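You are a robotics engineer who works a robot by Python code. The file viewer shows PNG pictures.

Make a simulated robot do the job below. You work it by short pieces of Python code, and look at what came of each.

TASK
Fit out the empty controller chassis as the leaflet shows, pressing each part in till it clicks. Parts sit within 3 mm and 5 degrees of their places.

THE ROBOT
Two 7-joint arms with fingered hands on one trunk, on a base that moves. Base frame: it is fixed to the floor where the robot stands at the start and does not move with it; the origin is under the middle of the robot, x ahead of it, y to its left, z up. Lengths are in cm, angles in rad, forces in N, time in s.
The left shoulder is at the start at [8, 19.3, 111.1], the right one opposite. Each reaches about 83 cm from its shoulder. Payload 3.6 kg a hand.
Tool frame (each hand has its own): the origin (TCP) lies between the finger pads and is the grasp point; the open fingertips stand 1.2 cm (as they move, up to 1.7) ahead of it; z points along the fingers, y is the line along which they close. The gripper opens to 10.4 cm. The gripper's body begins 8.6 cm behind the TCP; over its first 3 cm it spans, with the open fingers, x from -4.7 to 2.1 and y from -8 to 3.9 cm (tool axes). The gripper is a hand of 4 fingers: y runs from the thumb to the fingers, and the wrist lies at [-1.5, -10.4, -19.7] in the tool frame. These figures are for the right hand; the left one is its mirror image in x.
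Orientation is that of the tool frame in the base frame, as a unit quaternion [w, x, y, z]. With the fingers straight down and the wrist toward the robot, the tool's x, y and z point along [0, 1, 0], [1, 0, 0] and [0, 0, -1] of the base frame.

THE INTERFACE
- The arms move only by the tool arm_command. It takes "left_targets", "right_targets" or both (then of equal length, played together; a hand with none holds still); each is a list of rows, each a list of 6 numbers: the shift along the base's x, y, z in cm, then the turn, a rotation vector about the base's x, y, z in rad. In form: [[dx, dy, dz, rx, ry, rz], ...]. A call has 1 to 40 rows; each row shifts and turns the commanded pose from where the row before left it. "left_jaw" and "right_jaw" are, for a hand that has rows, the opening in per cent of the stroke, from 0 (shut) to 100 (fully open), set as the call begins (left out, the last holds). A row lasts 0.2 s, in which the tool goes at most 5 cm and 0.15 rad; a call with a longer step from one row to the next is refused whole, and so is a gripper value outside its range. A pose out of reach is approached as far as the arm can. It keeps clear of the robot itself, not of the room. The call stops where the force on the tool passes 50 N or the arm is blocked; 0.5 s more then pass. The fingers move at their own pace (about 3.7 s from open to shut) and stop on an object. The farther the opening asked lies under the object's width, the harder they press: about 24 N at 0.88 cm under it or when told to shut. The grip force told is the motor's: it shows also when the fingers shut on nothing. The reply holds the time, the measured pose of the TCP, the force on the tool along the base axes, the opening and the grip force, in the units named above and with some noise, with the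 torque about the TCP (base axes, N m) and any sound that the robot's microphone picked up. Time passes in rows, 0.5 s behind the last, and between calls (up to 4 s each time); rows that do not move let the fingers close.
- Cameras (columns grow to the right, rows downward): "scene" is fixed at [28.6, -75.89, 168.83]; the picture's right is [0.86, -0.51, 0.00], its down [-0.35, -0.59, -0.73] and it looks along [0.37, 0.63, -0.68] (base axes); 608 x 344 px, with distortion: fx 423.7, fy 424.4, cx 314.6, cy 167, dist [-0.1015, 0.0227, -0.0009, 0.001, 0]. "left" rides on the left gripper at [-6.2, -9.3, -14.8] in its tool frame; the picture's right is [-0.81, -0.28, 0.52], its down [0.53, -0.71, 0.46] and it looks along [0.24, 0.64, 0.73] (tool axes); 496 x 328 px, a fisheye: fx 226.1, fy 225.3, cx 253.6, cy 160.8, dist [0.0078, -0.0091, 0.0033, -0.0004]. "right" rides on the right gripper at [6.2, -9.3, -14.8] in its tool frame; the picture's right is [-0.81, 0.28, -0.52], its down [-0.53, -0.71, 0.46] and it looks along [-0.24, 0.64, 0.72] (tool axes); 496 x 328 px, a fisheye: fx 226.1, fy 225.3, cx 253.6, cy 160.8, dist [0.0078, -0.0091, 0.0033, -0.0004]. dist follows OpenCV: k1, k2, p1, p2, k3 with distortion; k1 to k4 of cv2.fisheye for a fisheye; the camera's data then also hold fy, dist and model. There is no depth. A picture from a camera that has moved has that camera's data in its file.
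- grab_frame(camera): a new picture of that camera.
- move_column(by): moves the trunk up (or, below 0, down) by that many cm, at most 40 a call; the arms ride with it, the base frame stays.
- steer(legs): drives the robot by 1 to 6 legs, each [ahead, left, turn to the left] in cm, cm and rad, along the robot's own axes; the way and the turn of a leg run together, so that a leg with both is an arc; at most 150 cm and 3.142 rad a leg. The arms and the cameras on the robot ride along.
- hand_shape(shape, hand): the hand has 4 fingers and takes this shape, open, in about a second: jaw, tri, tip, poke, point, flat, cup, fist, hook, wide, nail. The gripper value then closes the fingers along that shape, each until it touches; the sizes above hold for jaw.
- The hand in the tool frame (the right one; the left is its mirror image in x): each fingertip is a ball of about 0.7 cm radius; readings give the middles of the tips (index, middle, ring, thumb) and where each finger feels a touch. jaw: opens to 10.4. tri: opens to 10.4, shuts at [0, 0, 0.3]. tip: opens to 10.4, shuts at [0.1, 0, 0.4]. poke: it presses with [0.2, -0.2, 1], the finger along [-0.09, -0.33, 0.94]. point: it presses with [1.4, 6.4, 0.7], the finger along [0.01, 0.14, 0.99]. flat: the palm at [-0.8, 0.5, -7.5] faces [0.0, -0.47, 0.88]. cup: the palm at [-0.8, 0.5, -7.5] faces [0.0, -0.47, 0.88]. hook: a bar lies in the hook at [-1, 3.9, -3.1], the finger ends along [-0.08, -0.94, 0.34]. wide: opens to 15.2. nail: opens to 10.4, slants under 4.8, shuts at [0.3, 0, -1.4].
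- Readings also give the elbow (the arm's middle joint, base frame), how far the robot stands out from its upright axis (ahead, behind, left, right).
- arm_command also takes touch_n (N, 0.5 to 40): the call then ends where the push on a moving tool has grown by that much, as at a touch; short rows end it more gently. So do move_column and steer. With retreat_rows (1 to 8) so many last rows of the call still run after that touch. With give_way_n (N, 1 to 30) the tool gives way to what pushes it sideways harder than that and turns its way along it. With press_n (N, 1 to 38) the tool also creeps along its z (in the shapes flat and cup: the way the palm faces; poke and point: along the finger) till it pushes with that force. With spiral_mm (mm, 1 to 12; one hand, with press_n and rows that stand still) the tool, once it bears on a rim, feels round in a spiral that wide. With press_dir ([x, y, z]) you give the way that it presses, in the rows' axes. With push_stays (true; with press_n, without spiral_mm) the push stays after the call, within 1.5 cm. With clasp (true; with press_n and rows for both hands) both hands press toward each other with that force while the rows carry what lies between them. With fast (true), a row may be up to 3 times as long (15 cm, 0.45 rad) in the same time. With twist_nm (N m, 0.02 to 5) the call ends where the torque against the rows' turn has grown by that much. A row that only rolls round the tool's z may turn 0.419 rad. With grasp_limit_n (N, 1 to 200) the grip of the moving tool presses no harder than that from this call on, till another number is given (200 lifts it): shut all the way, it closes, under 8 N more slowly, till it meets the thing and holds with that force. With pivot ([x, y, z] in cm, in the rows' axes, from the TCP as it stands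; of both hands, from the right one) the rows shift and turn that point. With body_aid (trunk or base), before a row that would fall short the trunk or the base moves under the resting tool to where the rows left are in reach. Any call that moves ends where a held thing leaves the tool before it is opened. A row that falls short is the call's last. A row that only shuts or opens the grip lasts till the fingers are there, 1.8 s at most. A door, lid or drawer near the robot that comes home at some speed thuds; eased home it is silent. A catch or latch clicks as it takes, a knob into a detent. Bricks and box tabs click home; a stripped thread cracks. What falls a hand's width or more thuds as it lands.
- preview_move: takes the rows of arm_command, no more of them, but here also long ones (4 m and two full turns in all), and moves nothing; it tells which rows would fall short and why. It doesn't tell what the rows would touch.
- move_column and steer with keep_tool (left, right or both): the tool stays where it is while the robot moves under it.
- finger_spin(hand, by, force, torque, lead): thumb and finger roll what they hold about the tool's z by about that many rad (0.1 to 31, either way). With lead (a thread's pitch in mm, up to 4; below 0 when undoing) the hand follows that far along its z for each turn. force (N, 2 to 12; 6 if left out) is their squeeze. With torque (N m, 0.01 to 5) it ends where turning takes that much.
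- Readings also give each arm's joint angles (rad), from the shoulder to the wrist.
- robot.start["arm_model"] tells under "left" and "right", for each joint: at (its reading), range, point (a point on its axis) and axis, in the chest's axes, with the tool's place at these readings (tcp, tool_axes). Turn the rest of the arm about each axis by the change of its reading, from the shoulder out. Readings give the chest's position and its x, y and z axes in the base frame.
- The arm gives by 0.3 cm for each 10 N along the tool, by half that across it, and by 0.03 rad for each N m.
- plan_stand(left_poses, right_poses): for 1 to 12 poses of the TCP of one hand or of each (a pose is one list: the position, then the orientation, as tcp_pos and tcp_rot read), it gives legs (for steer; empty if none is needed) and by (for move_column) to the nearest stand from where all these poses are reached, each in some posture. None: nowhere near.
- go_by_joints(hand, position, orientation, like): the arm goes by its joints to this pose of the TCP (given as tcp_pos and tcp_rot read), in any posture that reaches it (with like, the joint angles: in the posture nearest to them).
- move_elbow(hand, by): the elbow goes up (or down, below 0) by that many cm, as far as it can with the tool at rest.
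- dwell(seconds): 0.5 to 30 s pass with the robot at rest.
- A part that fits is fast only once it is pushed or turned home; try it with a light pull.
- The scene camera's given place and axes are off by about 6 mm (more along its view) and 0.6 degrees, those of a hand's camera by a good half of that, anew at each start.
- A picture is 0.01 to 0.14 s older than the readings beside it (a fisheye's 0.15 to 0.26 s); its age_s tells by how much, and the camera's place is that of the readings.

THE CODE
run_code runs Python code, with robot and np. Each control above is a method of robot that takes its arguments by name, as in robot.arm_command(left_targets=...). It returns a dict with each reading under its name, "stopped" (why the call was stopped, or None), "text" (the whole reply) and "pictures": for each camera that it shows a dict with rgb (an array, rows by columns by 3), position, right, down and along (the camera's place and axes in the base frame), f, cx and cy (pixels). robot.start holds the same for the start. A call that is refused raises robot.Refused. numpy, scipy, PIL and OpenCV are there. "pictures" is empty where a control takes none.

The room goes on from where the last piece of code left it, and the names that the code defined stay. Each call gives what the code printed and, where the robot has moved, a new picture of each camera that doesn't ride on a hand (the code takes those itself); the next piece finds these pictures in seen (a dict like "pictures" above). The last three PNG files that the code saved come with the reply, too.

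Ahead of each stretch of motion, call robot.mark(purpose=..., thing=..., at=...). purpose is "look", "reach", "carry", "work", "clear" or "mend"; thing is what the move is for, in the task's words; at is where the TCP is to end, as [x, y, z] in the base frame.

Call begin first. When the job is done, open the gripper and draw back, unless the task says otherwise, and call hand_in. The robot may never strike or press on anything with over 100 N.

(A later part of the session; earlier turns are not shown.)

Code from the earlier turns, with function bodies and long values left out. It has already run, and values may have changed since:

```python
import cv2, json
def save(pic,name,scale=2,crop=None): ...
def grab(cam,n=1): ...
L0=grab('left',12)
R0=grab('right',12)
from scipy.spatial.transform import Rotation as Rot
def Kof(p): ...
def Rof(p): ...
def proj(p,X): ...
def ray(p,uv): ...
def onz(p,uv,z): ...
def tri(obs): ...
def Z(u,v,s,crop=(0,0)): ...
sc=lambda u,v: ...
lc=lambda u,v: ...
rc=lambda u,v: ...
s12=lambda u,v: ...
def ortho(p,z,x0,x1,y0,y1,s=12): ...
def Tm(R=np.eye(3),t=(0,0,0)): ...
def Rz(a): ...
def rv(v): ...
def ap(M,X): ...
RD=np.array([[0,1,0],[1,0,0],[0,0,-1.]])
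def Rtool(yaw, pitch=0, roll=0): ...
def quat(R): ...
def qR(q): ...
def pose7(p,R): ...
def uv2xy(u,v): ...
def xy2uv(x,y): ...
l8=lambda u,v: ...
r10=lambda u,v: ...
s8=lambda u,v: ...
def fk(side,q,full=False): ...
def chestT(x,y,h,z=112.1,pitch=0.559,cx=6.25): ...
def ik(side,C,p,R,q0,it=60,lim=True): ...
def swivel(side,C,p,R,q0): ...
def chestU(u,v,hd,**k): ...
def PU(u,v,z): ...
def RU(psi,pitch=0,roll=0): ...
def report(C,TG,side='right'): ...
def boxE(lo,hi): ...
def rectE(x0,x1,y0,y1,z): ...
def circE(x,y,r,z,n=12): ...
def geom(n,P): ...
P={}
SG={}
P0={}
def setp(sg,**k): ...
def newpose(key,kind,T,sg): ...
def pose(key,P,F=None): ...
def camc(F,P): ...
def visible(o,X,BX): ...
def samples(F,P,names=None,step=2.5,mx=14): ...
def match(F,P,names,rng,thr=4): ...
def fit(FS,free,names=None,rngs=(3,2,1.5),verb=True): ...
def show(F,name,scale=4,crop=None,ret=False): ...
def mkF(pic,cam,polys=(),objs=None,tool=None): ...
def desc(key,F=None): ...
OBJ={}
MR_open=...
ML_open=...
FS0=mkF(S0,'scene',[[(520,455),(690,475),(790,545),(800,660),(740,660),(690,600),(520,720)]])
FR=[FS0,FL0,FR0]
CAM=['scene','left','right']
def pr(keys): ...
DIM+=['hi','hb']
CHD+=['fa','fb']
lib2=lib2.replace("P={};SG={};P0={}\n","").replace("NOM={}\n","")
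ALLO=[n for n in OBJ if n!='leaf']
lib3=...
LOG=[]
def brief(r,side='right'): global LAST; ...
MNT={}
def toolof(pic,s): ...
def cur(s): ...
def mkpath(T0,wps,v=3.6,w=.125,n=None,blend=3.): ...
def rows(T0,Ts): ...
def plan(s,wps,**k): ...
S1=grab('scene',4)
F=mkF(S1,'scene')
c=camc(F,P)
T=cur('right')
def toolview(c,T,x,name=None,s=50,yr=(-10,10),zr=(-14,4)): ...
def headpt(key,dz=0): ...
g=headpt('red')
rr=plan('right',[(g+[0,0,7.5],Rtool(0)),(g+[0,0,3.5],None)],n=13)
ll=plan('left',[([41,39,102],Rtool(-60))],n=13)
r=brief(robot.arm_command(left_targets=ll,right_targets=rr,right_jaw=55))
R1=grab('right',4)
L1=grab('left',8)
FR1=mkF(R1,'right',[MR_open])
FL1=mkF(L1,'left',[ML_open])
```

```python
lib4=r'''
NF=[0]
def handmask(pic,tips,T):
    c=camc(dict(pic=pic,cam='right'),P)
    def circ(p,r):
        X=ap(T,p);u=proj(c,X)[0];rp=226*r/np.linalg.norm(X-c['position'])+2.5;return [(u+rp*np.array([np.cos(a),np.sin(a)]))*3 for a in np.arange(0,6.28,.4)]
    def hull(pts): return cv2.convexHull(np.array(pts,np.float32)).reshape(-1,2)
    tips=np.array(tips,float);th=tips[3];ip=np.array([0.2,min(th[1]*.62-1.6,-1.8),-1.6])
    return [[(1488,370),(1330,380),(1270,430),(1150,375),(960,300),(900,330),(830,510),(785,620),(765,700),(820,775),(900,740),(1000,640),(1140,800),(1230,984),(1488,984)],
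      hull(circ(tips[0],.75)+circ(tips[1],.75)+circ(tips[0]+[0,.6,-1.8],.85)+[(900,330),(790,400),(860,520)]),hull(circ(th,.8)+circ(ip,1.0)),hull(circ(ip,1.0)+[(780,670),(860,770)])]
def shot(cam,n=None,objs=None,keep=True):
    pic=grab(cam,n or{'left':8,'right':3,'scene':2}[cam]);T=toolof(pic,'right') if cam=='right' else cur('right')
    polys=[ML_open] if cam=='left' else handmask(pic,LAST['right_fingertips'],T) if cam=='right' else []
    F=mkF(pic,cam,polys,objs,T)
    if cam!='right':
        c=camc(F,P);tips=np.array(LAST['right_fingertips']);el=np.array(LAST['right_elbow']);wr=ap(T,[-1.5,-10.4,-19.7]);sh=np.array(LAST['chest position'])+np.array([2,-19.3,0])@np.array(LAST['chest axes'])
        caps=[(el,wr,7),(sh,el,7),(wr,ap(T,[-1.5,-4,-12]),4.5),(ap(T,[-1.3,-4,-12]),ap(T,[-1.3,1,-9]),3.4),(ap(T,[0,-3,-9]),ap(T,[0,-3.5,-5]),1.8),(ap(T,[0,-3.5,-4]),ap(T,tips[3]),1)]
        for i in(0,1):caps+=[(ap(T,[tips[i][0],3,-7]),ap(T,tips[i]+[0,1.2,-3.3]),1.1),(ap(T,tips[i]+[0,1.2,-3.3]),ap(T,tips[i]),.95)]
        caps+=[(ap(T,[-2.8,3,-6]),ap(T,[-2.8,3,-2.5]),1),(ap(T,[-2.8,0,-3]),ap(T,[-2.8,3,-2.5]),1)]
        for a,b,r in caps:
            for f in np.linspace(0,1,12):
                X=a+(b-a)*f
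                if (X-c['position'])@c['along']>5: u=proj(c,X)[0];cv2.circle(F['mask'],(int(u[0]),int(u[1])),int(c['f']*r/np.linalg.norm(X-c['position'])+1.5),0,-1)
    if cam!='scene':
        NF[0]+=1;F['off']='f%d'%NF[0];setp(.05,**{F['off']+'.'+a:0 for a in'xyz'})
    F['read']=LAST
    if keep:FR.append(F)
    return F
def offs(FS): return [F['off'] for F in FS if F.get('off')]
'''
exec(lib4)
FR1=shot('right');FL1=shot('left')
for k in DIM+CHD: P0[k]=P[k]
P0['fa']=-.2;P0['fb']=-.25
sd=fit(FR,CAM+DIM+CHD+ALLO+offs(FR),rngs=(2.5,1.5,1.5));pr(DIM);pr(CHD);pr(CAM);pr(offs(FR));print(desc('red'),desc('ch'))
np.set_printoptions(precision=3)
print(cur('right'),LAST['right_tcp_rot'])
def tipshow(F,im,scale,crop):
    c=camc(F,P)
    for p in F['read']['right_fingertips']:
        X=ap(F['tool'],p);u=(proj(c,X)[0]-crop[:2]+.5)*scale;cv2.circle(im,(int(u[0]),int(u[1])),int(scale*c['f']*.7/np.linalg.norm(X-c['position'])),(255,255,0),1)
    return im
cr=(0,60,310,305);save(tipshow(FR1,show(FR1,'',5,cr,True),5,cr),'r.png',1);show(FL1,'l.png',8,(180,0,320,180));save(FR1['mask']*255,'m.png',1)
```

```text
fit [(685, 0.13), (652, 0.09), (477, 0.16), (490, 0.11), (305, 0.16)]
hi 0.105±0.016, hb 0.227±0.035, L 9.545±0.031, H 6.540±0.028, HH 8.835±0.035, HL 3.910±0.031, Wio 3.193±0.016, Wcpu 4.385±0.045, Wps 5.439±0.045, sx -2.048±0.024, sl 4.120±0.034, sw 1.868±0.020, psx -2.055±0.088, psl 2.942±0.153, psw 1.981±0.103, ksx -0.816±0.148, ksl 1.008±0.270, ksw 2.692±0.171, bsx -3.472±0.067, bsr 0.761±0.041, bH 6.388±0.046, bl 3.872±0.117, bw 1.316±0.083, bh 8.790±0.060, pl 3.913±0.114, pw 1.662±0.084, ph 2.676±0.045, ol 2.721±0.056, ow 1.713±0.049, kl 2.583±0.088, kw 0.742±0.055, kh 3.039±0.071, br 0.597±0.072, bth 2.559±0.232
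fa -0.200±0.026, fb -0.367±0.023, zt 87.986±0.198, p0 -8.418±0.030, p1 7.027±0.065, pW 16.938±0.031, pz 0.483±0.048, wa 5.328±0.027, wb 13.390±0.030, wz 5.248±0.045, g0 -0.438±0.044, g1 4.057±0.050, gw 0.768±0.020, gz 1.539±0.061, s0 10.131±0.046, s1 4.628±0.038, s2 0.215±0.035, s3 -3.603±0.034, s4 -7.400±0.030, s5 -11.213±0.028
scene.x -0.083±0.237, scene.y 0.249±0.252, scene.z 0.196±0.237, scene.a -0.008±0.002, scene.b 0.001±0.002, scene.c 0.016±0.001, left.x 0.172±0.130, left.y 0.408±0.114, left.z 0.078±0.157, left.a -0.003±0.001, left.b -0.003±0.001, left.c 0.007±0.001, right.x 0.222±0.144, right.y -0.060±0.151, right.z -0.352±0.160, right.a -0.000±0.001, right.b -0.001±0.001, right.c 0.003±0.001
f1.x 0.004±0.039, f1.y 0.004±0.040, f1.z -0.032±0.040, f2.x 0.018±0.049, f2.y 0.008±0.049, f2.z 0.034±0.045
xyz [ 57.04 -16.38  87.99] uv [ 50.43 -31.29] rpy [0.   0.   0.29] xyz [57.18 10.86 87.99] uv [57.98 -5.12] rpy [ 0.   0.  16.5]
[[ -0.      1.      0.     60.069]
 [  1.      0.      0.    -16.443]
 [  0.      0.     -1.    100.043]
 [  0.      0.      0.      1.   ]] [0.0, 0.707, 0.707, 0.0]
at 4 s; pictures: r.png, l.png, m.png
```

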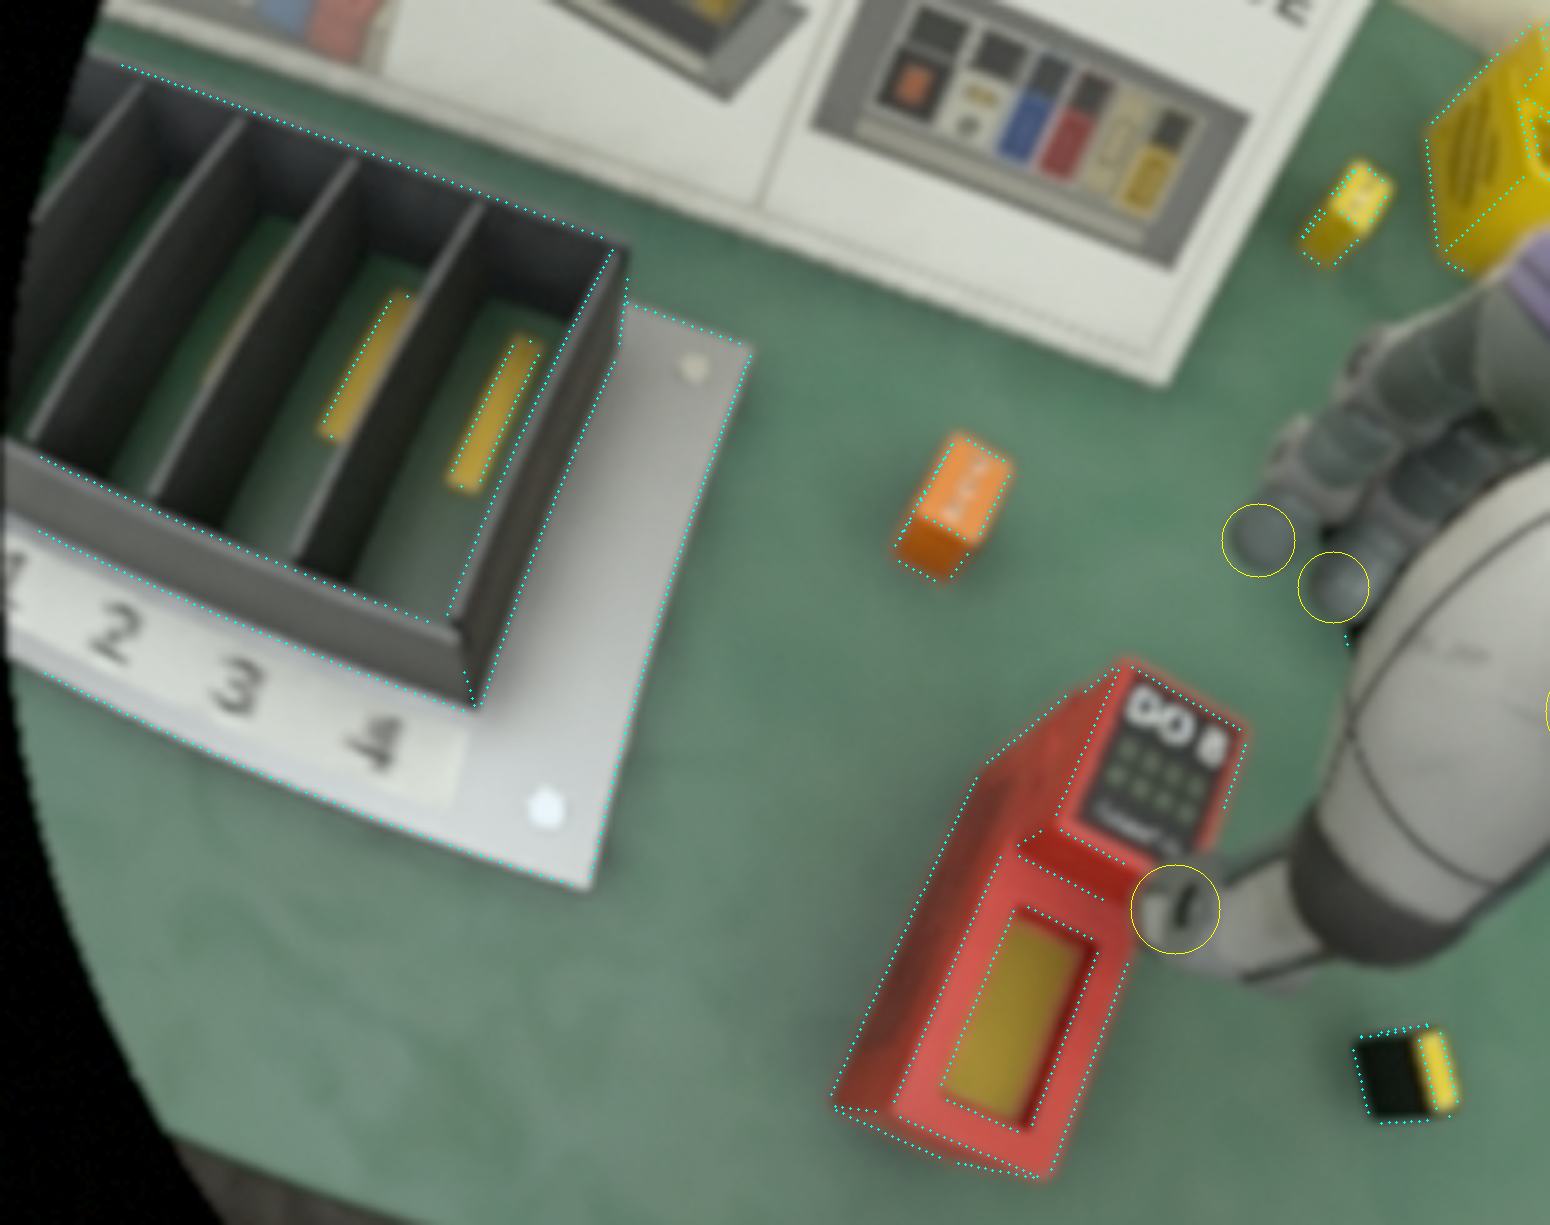

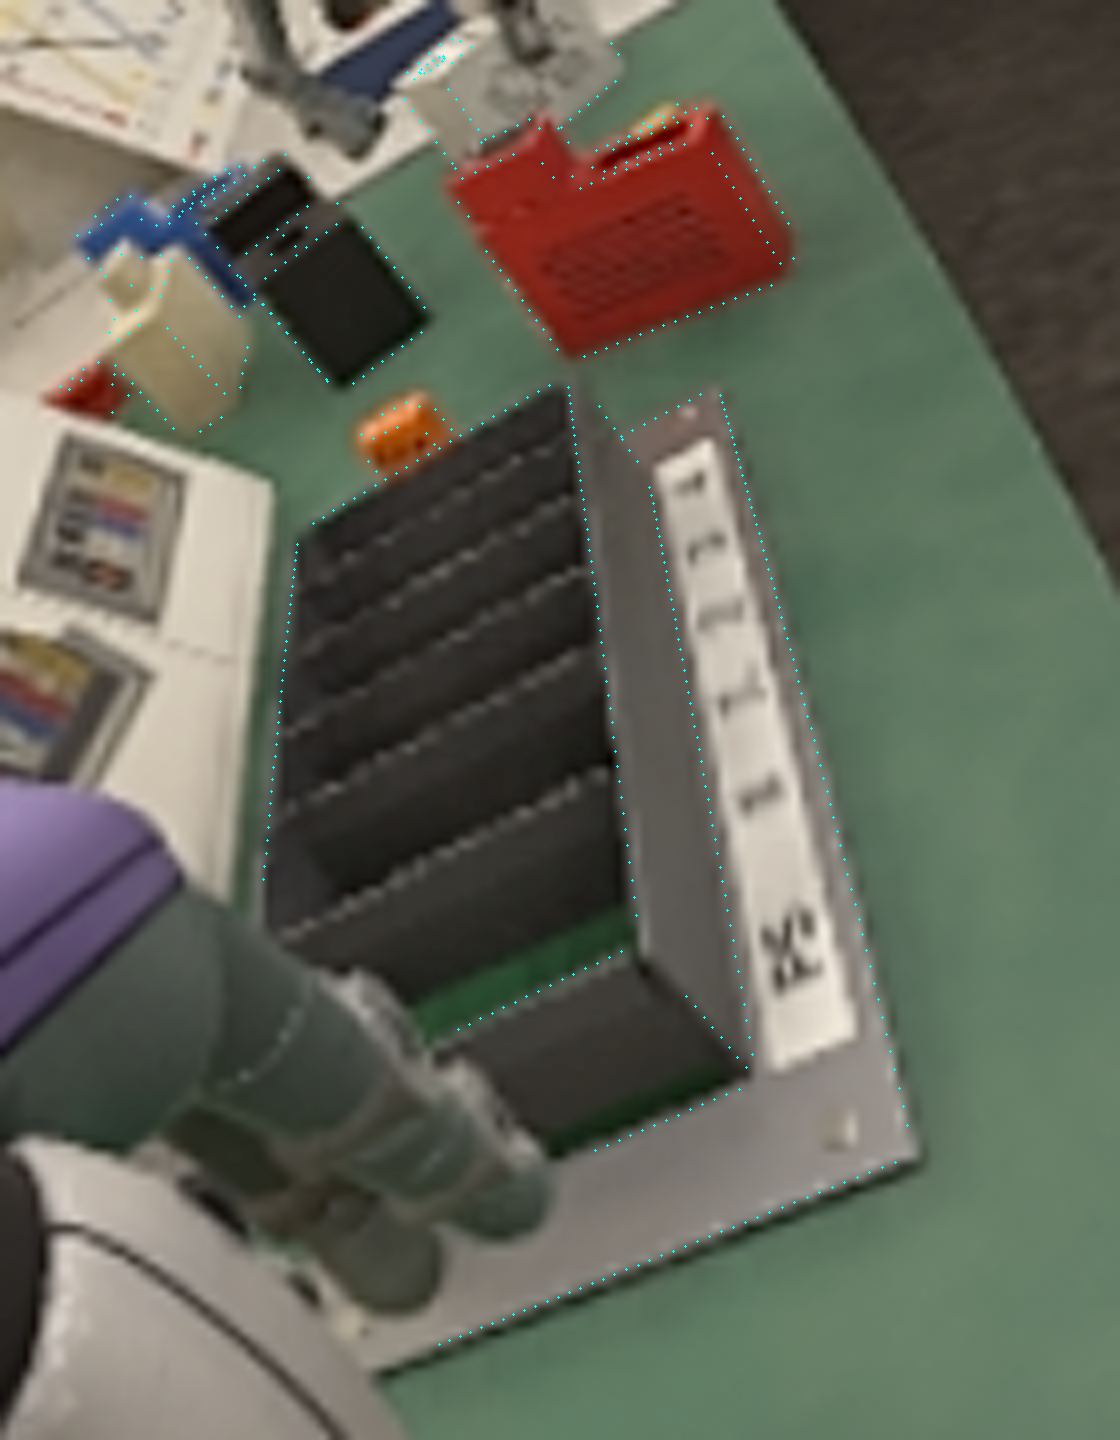

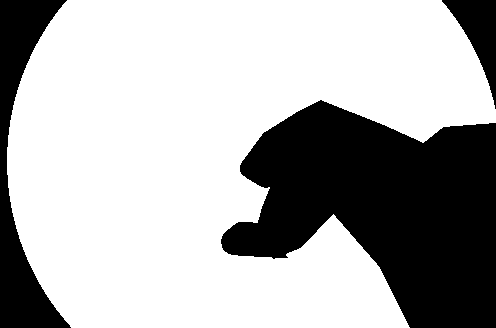

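```python
lib2=lib2.replace("        if n=='ps':E+=","        E+=rectE(hx+P['lx'],L2-P['lx'],-w2+P['ly'],w2-P['ly'],HH)\n        if n=='ps':E+=")
lib2=lib2.replace("E+=rectE(-a,a,-b,b,P['pz'])+rectE(-a-P['fa'],a+P['fa'],-b-P['fb'],b+P['fb'],z)+[[(s*a,r*b,P['pz']),(s*a,r*b,z-1)] for s in(-1,1) for r in(-1,1)];t=.25",
"E+=rectE(-a,a,-b,b,z)+rectE(-a-P['fa'],a+P['fa'],-b-P['fa'],b+P['fa'],z)+[[(-a+.6,P['d%d'%i],z),(a-.6,P['d%d'%i],z)] for i in range(5)]+rectE(-a,a,-b,b,P['pz'])+[[(s*a,r*b,P['pz']),(s*a,r*b,z)] for s in(-1,1) for r in(-1,1)];t=.1")
lib2=lib2.replace("((-a,P['d%d'%i]-.3,0),(a,P['d%d'%i]+.3,z))","((-a,P['d%d'%i]-.2,0),(a,P['d%d'%i]+.2,z))")
lib2=lib2.replace("        ui=np.clip(np.round(u)","""        if n=='ch':
            fc=np.zeros((len(E),3));o4=np.array([[0,-1,0],[1,0,0],[0,1,0],[-1,0,0]]);fc[4:8]=-o4;fc[8:12]=o4
            ok&=((c['position']-X)*(fc[ei]@T[:3,:3].T)).sum(1)>=0
        ui=np.clip(np.round(u)""")
lib2=lib2.replace("ss=s[2:-2];pk=","""ss=s[2:-2]
        if n=='ch':
            rd=(ei>=12)&(ei<17);vv=v[rd].min(2);g[rd]=np.maximum(0,4*(2*vv[:,2:-2]-vv[:,4:]-vv[:,:-4]))*(4 if F['cam']=='right' else 1)
        pk=""")
lib2=lib2.replace("ok=(scr.max(1)>0)&(b>thr)","ok=(scr.max(1)>0)&(b>thr)")
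exec(lib2)
setp(.1,lx=.2,ly=.15,hi=.1,hb=.1,fa=-.2,HL=3.9);SG['fb']=0;DIM+=['lx','ly']
for i in range(5):SG['d%d'%i]=.3
CHD+=['d%d'%i for i in range(5)]
sd=fit(FR,CAM+DIM+CHD+ALLO+offs(FR),rngs=(2,1.5,1.5));pr(DIM);pr(CHD);pr(CAM);print(desc('red'),desc('ch'))
g=headpt('red',-.85);print(g)
def mv(wps,jaw=None,side='right',tail=0,pk={},**k):
    rr=plan(side,wps,**pk)+[[0.]*6]*tail
    a={side+'_targets':rr}
    if jaw is not None:a[side+'_jaw']=jaw
    r=brief(robot.arm_command(**a,**k),side);T=cur(side);print('   cam-tcp',T[:3,3],'err',T[:3,3]-wps[-1][0]);return r
def grip(jaw,n=1,**k): 
    r=brief(robot.arm_command(right_targets=[[0.]*6]*n,right_jaw=jaw,**k));print('   tips',r['right_fingertips']);return r
r=mv([(g,Rtool(.3))],pk=dict(v=1.5),touch_n=6)
if not r['stopped']:
    grip(0)
Fg=shot('right',keep=False);cr=(0,60,310,328);save(tipshow(Fg,show(Fg,'',5,cr,True),5,cr),'r.png',1)
```

```text
fit [(813, 0.11), (780, 0.09), (568, 0.14), (592, 0.09), (395, 0.15)]
hi 0.120±0.023, hb 0.152±0.045, L 9.536±0.030, H 6.531±0.028, HH 8.902±0.046, HL 3.884±0.032, Wio 3.195±0.016, Wcpu 4.361±0.047, Wps 5.445±0.046, sx -2.042±0.024, sl 4.122±0.034, sw 1.868±0.021, psx -2.055±0.088, psl 2.941±0.153, psw 1.979±0.103, ksx -0.827±0.148, ksl 1.013±0.270, ksw 2.694±0.165, bsx -3.485±0.067, bsr 0.760±0.040, bH 6.385±0.046, bl 3.871±0.117, bw 1.315±0.083, bh 8.783±0.059, pl 3.915±0.113, pw 1.663±0.084, ph 2.673±0.045, ol 2.721±0.057, ow 1.713±0.050, kl 2.575±0.087, kw 0.715±0.054, kh 3.102±0.065, br 0.596±0.072, bth 2.558±0.232, lx 0.195±0.046, ly 0.225±0.041
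fa -0.192±0.020, zt 87.995±0.198, p0 -8.364±0.027, p1 7.076±0.063, pW 16.922±0.032, pz 0.481±0.048, wa 5.253±0.016, wb 13.382±0.030, wz 5.136±0.040, g0 -0.389±0.041, g1 4.104±0.047, gw 0.767±0.020, gz 1.554±0.057, s0 10.129±0.043, s1 4.631±0.036, s2 0.222±0.034, s3 -3.589±0.033, s4 -7.386±0.030, s5 -11.195±0.030, d0 7.128±0.031, d1 2.109±0.029, d2 -1.716±0.026, d3 -5.508±0.028, d4 -9.300±0.028
scene.x -0.025±0.236, scene.y 0.240±0.255, scene.z 0.256±0.233, scene.a -0.008±0.002, scene.b 0.002±0.002, scene.c 0.017±0.001, left.x 0.164±0.131, left.y 0.392±0.114, left.z 0.093±0.158, left.a -0.003±0.001, left.b -0.003±0.001, left.c 0.007±0.001, right.x 0.201±0.144, right.y -0.068±0.151, right.z -0.365±0.159, right.a -0.001±0.001, right.b -0.001±0.001, right.c 0.003±0.001
xyz [ 57.043 -16.344  87.995] uv [ 50.437 -31.258] rpy [0.    0.    0.446] xyz [57.14  10.848 87.995] uv [57.935 -5.12 ] rpy [ 0.     0.    16.503]
[ 59.792 -16.323  96.047]
t 6.1 stopped: None | pos [59.67, -16.36, 96.19] F [0.2, 0.6, 0.0] Tq [-0.02, 0.03, 0.01] open 5.72 grip 0.0 elbow [31.54, -39.88, 108.48] q [1.977, 0.799, -1.216, 1.815, -2.147, 1.461, -2.192]
   > right joints allow a turn about the tool's z of: [2.269, -0.524]
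   cam-tcp [ 59.672 -16.391  96.096] err [-0.121 -0.068  0.049]
t 7.8 stopped: None | pos [59.69, -16.37, 96.18] F [0.1, -0.6, -0.3] Tq [0.0, 0.01, -0.01] open 3.13 grip 24.1 elbow [31.54, -39.88, 108.48] q [1.977, 0.799, -1.216, 1.815, -2.149, 1.461, -2.192]
   > left_mean force: [0.12, 0.09, 0.05]
   > right_mean force: [0.11, 0.22, -0.16]
   > right_touch: [[0.8, 1.78, 0.44], [-0.9, 1.76, 0.38], -, [-0.02, -2.06, 0.23]]
   > right joints allow a turn about the tool's z of: [2.269, -0.524]
   tips [[0.81, 2.27, 0.43], [-0.89, 2.4, 0.35], [-2.51, -0.66, -6.17], [0.02, -2.56, 0.26]]
at 8 s; pictures: scene, r.png
```

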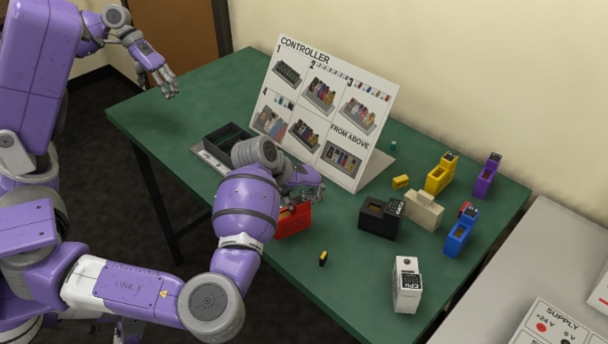

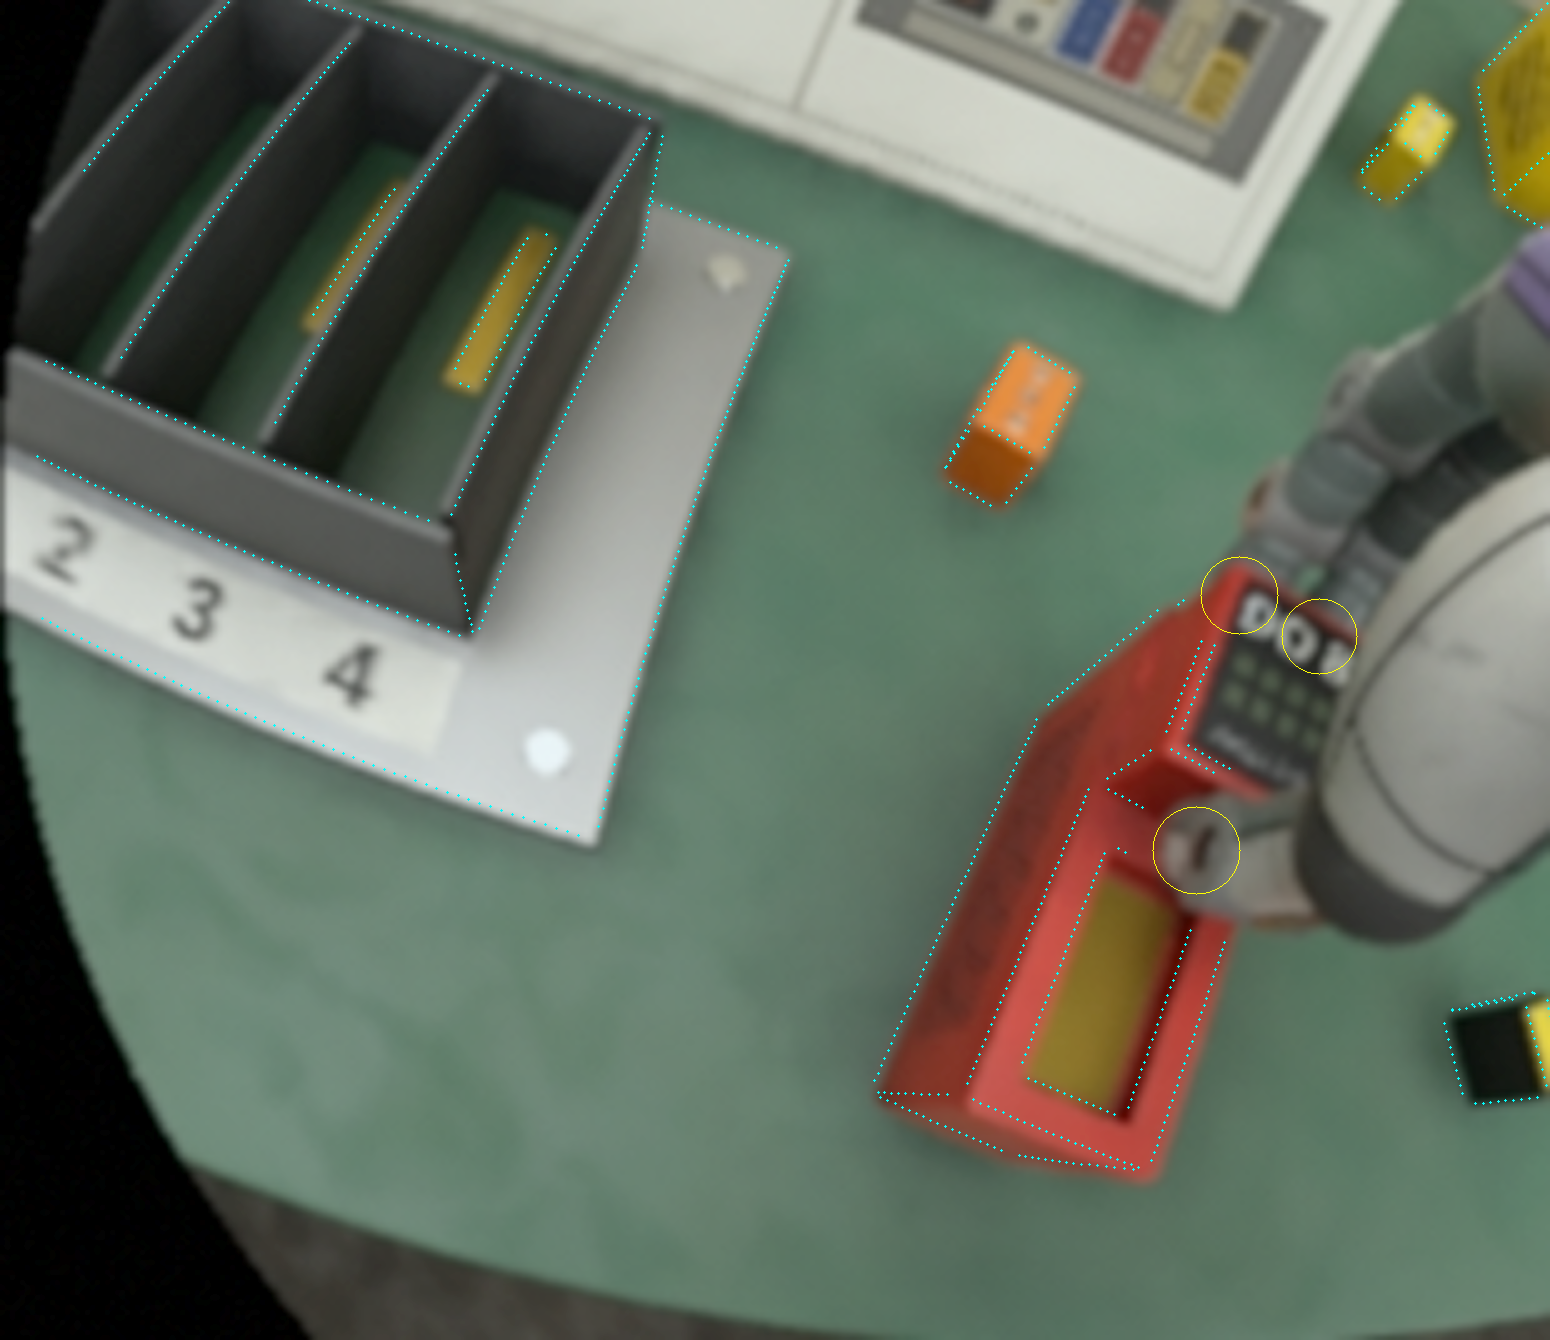

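```python
lib4=lib4.replace("setp(.05,**{F['off']","setp(.08,**{F['off']").replace("NF=[0]\n","");exec(lib4)
for k in P:
    if k[0]=='f' and k[1].isdigit():SG[k]=.08
NH=[0]
def inhand(n,T=None,sg=(.2,.2,.2,.04,.04,.04)):
    NH[0]+=1;key='h%d'%NH[0];tool=cur('right')
    if T is None:T=np.linalg.inv(tool)@pose(OBJ[n],P,dict(tool=tool))
    newpose(key,'h',T,sg);OBJ[n]=key;return key
def hT(n): return pose(OBJ[n],P,dict(tool=np.eye(4)))
SLOT=dict(ps=0,cpu=1,blue=2,red=3,bei=4,yel=5)
def slotT(n,z): return pose('ch',P)@Tm(t=(0,P['s%d'%SLOT[n]],z))
def toolfor(n,Tobj): T=Tobj@np.linalg.inv(hT(n));return (T[:3,3],T[:3,:3])
k=inhand('red');Fg['objs']['red']=k
sd=fit([Fg],[k]+offs([Fg]),rngs=(3,2,1.5));pr([k]+offs([Fg]));print(desc(k,Fg));FR.append(Fg)
T=cur('right')
robot.mark(purpose='carry',thing='red DO module',at=list(map(float,toolfor('red',slotT('red',1.5))[0])))
r=mv([(T[:3,3]+[0,0,8],None),toolfor('red',slotT('red',8.5)),toolfor('red',slotT('red',6))],pk=dict(v=2.6))
def relto(T0,key,F):
    D=np.linalg.inv(T0)@pose(key,P,F);return D,'rel xyz %s rpy %s'%(D[:3,3],Rot.from_matrix(D[:3,:3]).as_euler('xyz',degrees=True))
def look3(n,cams=('right','left','scene'),sg=(.2,.2,.2,.04,.04,.04),rngs=(4,2.5,1.5)):
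    global sd,FF
    k=inhand(n,hT(n),sg);FF=[shot(c) for c in cams]
    sd=fit(FF,[k]+offs(FF),rngs=rngs);pr([k]+offs(FF));return k
def showat(F,X,name=None,rad=9,size=1000,tips=True):
    c=camc(F,P);u=proj(c,X)[0];r=int(c['f']*rad/np.linalg.norm(np.array(X)-c['position']));s=max(2,int(size/2/r))
    h,w=F['pic']['rgb'].shape[:2];cr=(max(0,int(u[0])-r),max(0,int(u[1])-r),min(w,int(u[0])+r),min(h,int(u[1])+r))
    if cr[2]-cr[0]<4 or cr[3]-cr[1]<4:return
    im=show(F,'',s,cr,True)
    if tips:im=tipshow(F,im,s,cr)
    save(im,name or F['cam']+'.png',1)
k=look3('red');print(relto(slotT('red',0),k,FF[0])[1])
for F in FF:showat(F,slotT('red',8)[:3,3])
```

```text
fit [(552, 0.14)]
f3.x 0.104±0.011, f3.y -0.001±0.008, f3.z -0.102±0.014, h1.x -0.078±0.022, h1.y -0.017±0.020, h1.z 0.076±0.054, h1.a 0.001±0.003, h1.b 0.001±0.003, h1.c 0.007±0.002
xyz [ 56.965 -16.362  88.072] uv [ 50.358 -31.254] rpy [0.081 0.044 0.87 ]
t 11.5 stopped: None | pos [60.71, 8.14, 102.19] F [0.4, -0.1, -2.4] Tq [0.0, -0.02, 0.0] open 3.02 grip 23.9 elbow [39.16, -21.27, 113.53] q [2.182, 0.152, -1.288, 1.37, -2.087, 1.464, -2.25]
   > right_touch: [[0.86, 1.86, 0.44], [-0.9, 1.82, 0.45], -, [0.03, -2.09, 0.34]]
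   > right joints allow a turn about the tool's z of: [1.222, -0.524]
   cam-tcp [ 60.907   8.021 102.129] err [ 0.133 -0.095  0.114]
fit [(459, 0.12), (315, 0.17), (682, 0.11)]
h2.x -0.050±0.020, h2.y 0.222±0.017, h2.z -0.029±0.032, h2.a -0.009±0.002, h2.b -0.012±0.003, h2.c -0.017±0.002, f4.x -0.044±0.009, f4.y 0.202±0.007, f4.z -0.172±0.017, f5.x -0.039±0.030, f5.y 0.015±0.040, f5.z -0.114±0.035
rel xyz [0.04  0.077 6.088] rpy [-0.423 -0.628 -0.459]
at 12 s; pictures: scene, right.png, left.png, scene.png
```

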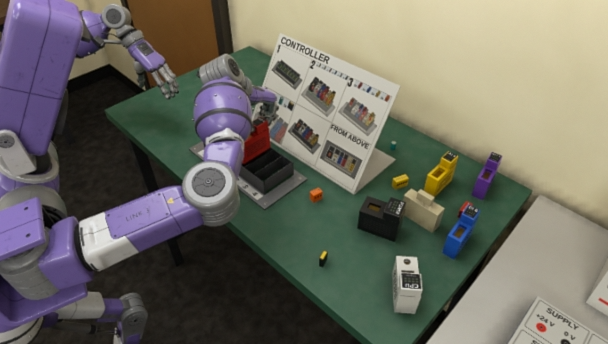

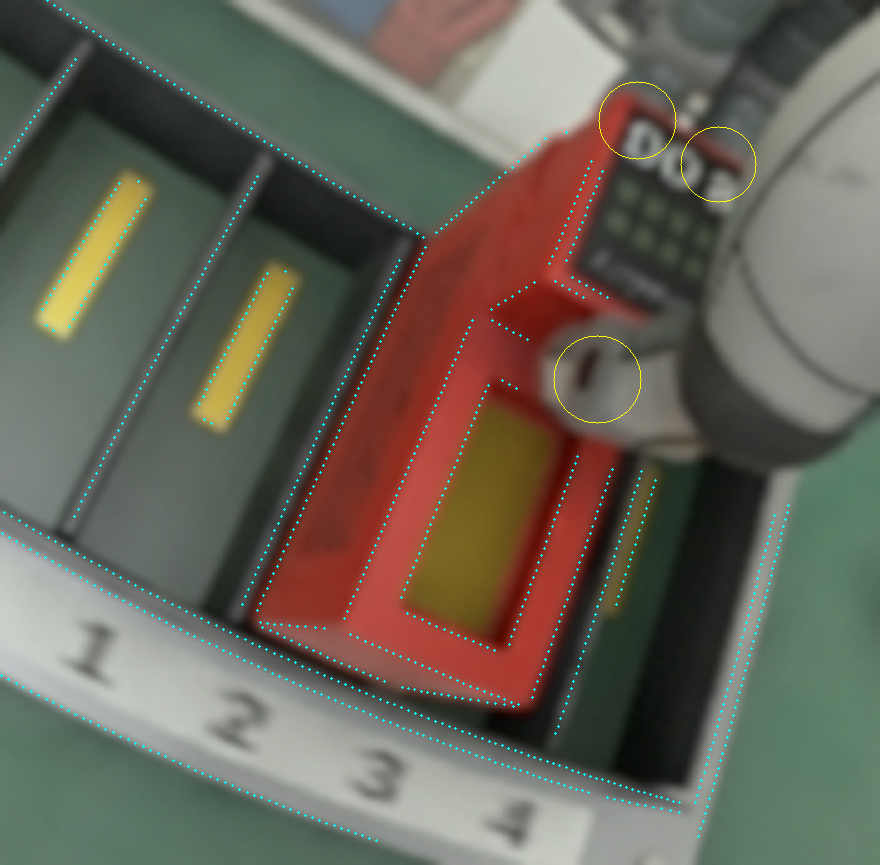

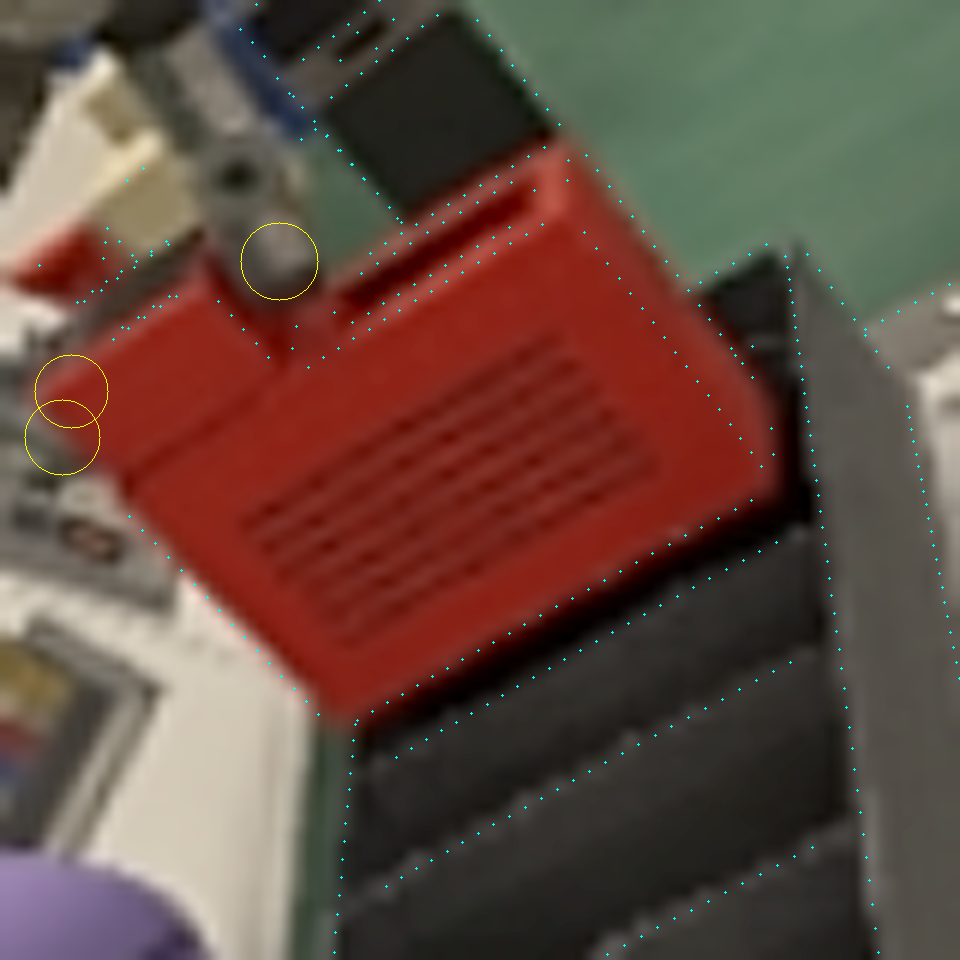

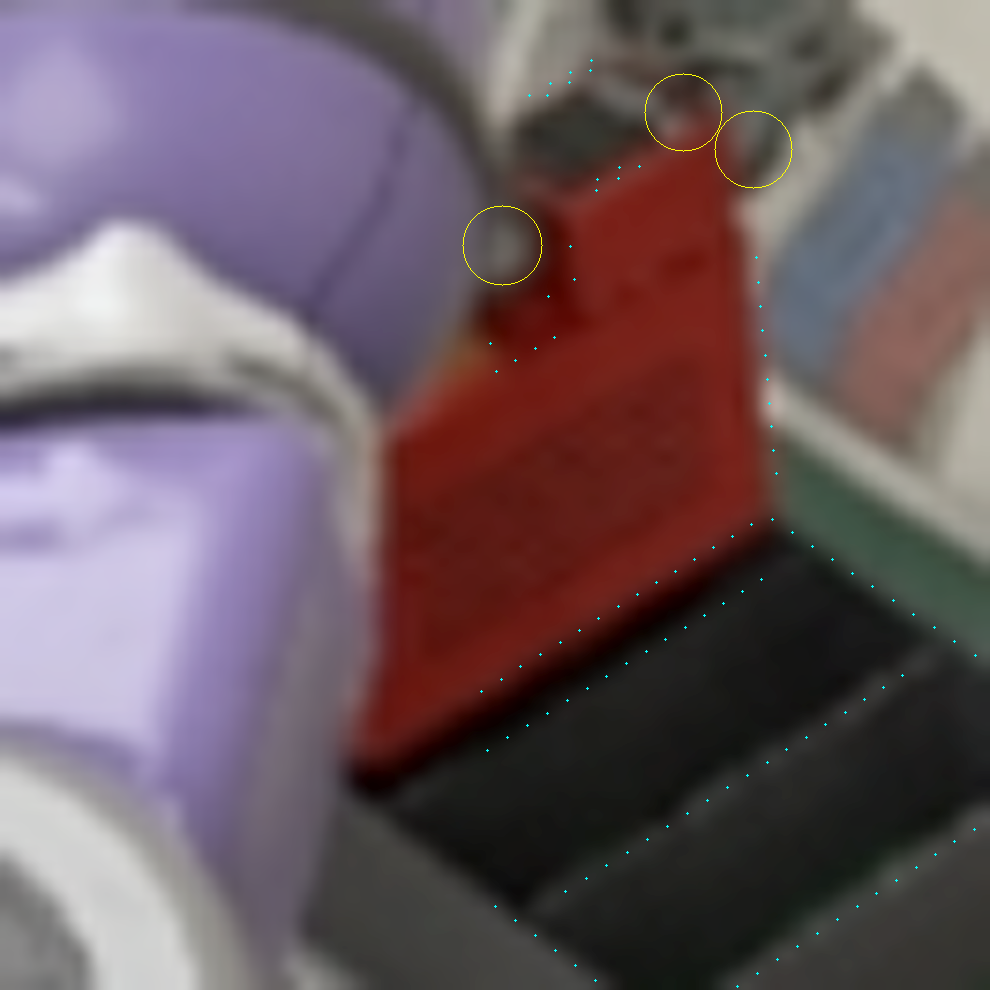

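```python
lib2=lib2.replace("    if kind=='h':return F['tool']@T","    if kind=='h':return (Tm(t=[P[F['toff']+'.'+a] for a in 'xyz']) if F.get('toff') else np.eye(4))@F['tool']@T");exec(lib2)
Fg['toff']=Fg['off']
for F in FF:F['toff']=FF[0]['off']
lib5=r'''
def truetool(F): return Tm(t=[P[F['toff']+'.'+a] for a in 'xyz'])@F['tool']
def look(held=None,free=(),cams=('right','left','scene'),sg=(.2,.2,.2,.04,.04,.04),rngs=(4,2.5,1.5)):
    global sd,FF,EST
    ks=[inhand(held,hT(held),sg)] if held else []
    FF=[shot(c) for c in cams]
    for F in FF:F['toff']=FF[0]['off']
    ks+=[OBJ[n] for n in free]
    sd=fit(FF,ks+offs(FF),rngs=rngs);pr(ks+offs(FF));E=truetool(FF[0]);print('seen tcp',E[:3,3],'- expected',E[:3,3]-EST[:3,3],'rot',Rot.from_matrix(E[:3,:3]@EST[:3,:3].T).as_rotvec());EST=E
    return ks[0] if ks else None
def mv(wps,jaw=None,tail=0,pk={},prev=True,left=None,**k):
    global EST
    Ts=mkpath(EST,wps,**pk);rr=rows(EST,Ts)+[[0.]*6]*tail
    a={'right_targets':rr}
    if left:a['left_targets']=plan('left',left,n=len(rr))
    if prev:
        t=robot.preview_move(**a)['text']
        if not t.startswith('every row is in reach'):print(t);raise Exception('preview')
    if jaw is not None:a['right_jaw']=jaw
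    r=brief(robot.arm_command(**a,**k));T=cur('right');m=(T[:3,3]+r['right_tcp_pos'])/2
    print('   rows',len(rr),'read',m,'err',m-Ts[-1][:3,3],'rot err',Rot.from_matrix(T[:3,:3]@Ts[-1][:3,:3].T).as_rotvec())
    EST=Ts[-1] if not r['stopped'] and np.linalg.norm(m-Ts[-1][:3,3])<.35 and 'press_n' not in k else Tm(T[:3,:3],m)
    return r
def press(n,nrows=6,**k):
    global EST
    r=brief(robot.arm_command(right_targets=[[0.]*6]*nrows,press_n=n,**k));T=cur('right');m=(T[:3,3]+r['right_tcp_pos'])/2;print('   moved',m-EST[:3,3]);EST=Tm(T[:3,:3],m);return r
'''
exec(lib5)
sd=fit(FR,CAM+DIM+CHD+ALLO+offs(FR)+['h1','h2'],rngs=(3,1.5,1.5));pr(DIM);pr(CHD);pr(CAM);pr(offs(FR));print(desc('ch'))
print(relto(slotT('red',0),k,FF[0])[1])
EST=truetool(FF[0])
robot.mark(purpose='work',thing='red DO module',at=list(map(float,toolfor('red',slotT('red',1.4))[0])))
r=mv([toolfor('red',slotT('red',5.5)),toolfor('red',slotT('red',1.0))],pk=dict(v=.45,blend=.2),touch_n=8)
k=look('red');print(relto(slotT('red',0),k,FF[0])[1])
for F in FF:showat(F,slotT('red',6)[:3,3],size=800)
```

```text
fit [(812, 0.11), (772, 0.1), (565, 0.14), (590, 0.1), (393, 0.15), (554, 0.1), (411, 0.09), (314, 0.15), (680, 0.11)]
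hi 0.119±0.015, hb 0.184±0.039, L 9.502±0.023, H 6.524±0.022, HH 8.860±0.033, HL 3.876±0.025, Wio 3.181±0.012, Wcpu 4.367±0.034, Wps 5.421±0.033, sx -2.024±0.017, sl 4.078±0.024, sw 1.862±0.014, psx -2.062±0.072, psl 2.930±0.129, psw 1.960±0.087, ksx -0.825±0.142, ksl 1.013±0.269, ksw 2.697±0.124, bsx -3.481±0.049, bsr 0.756±0.029, bH 6.368±0.038, bl 3.868±0.089, bw 1.322±0.065, bh 8.759±0.042, pl 3.889±0.092, pw 1.668±0.064, ph 2.665±0.031, ol 2.719±0.037, ow 1.727±0.033, kl 2.603±0.058, kw 0.727±0.040, kh 3.073±0.043, br 0.590±0.052, bth 2.564±0.203, lx 0.236±0.022, ly 0.248±0.018
fa -0.183±0.013, zt 87.992±0.122, p0 -8.356±0.019, p1 7.053±0.043, pW 16.904±0.022, pz 0.493±0.036, wa 5.245±0.011, wb 13.369±0.021, wz 5.119±0.031, g0 -0.391±0.029, g1 4.098±0.034, gw 0.784±0.012, gz 1.545±0.040, s0 10.100±0.025, s1 4.605±0.020, s2 0.208±0.019, s3 -3.589±0.030, s4 -7.379±0.023, s5 -11.181±0.020, d0 7.103±0.020, d1 2.099±0.018, d2 -1.702±0.018, d3 -5.497±0.021, d4 -9.297±0.019
scene.x 0.032±0.184, scene.y 0.232±0.188, scene.z 0.561±0.174, scene.a -0.008±0.001, scene.b 0.002±0.002, scene.c 0.017±0.001, left.x 0.179±0.087, left.y 0.359±0.081, left.z 0.219±0.107, left.a -0.002±0.001, left.b -0.003±0.001, left.c 0.007±0.001, right.x 0.111±0.095, right.y -0.054±0.092, right.z -0.203±0.102, right.a -0.002±0.001, right.b -0.001±0.001, right.c 0.002±0.001
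f1.x -0.018±0.033, f1.y -0.021±0.032, f1.z 0.062±0.035, f2.x 0.066±0.056, f2.y 0.020±0.060, f2.z 0.099±0.052, f3.x 0.076±0.034, f3.y -0.028±0.033, f3.z -0.005±0.035, f4.x -0.068±0.049, f4.y 0.100±0.045, f4.z -0.065±0.045, f5.x 0.017±0.057, f5.y 0.014±0.060, f5.z -0.060±0.051
xyz [57.189 10.836 87.992] uv [57.979 -5.145] rpy [ 0.    0.   16.52]
rel xyz [0.021 0.098 6.099] rpy [-2.167 -0.895 -1.82 ]
t 14.8 stopped: stopped in row 14 (right hand): the force on the tool changed by as much as was asked; the commanded pose now lies on the row's line, as far along as the tool got | pos [61.08, 7.9, 97.77] F [0.3, 3.7, 2.8] Tq [-0.04, -0.09, -0.05] open 3.01 grip 24.2 elbow [38.94, -22.48, 110.91] q [2.098, 0.192, -1.312, 1.403, -2.108, 1.377, -2.257]
   > right_touch: [[0.96, 1.88, 0.39], [-0.83, 1.81, 0.26], -, [0.2, -2.12, 0.29]]
   > right joints allow a turn about the tool's z of: [1.396, -0.524]
   > heard: snap
   > stopped in row 14 (right hand): the force on the tool changed by as much as was asked; the commanded pose now lies on the row's line, as far along as the tool got
   rows 14 read [61.048  7.908 97.738] err [0.017 0.056 0.824] rot err [-0.    -0.003 -0.   ]
fit [(430, 0.09), (270, 0.14), (662, 0.1)]
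h3.x 0.079±0.046, h3.y -0.114±0.046, h3.z -0.062±0.040, h3.a 0.001±0.006, h3.b -0.007±0.007, h3.c 0.008±0.003, f6.x -0.016±0.008, f6.y 0.051±0.006, f6.z -0.032±0.015, f7.x 0.015±0.031, f7.y 0.019±0.041, f7.z -0.041±0.035
seen tcp [60.999  7.967 97.674] - expected [-0.048  0.059 -0.064] rot [0. 0. 0.]
rel xyz [ 0.107 -0.005  1.689] rpy [-0.037 -0.561  0.485]
at 15 s; pictures: scene, right.png, left.png, scene.png
```

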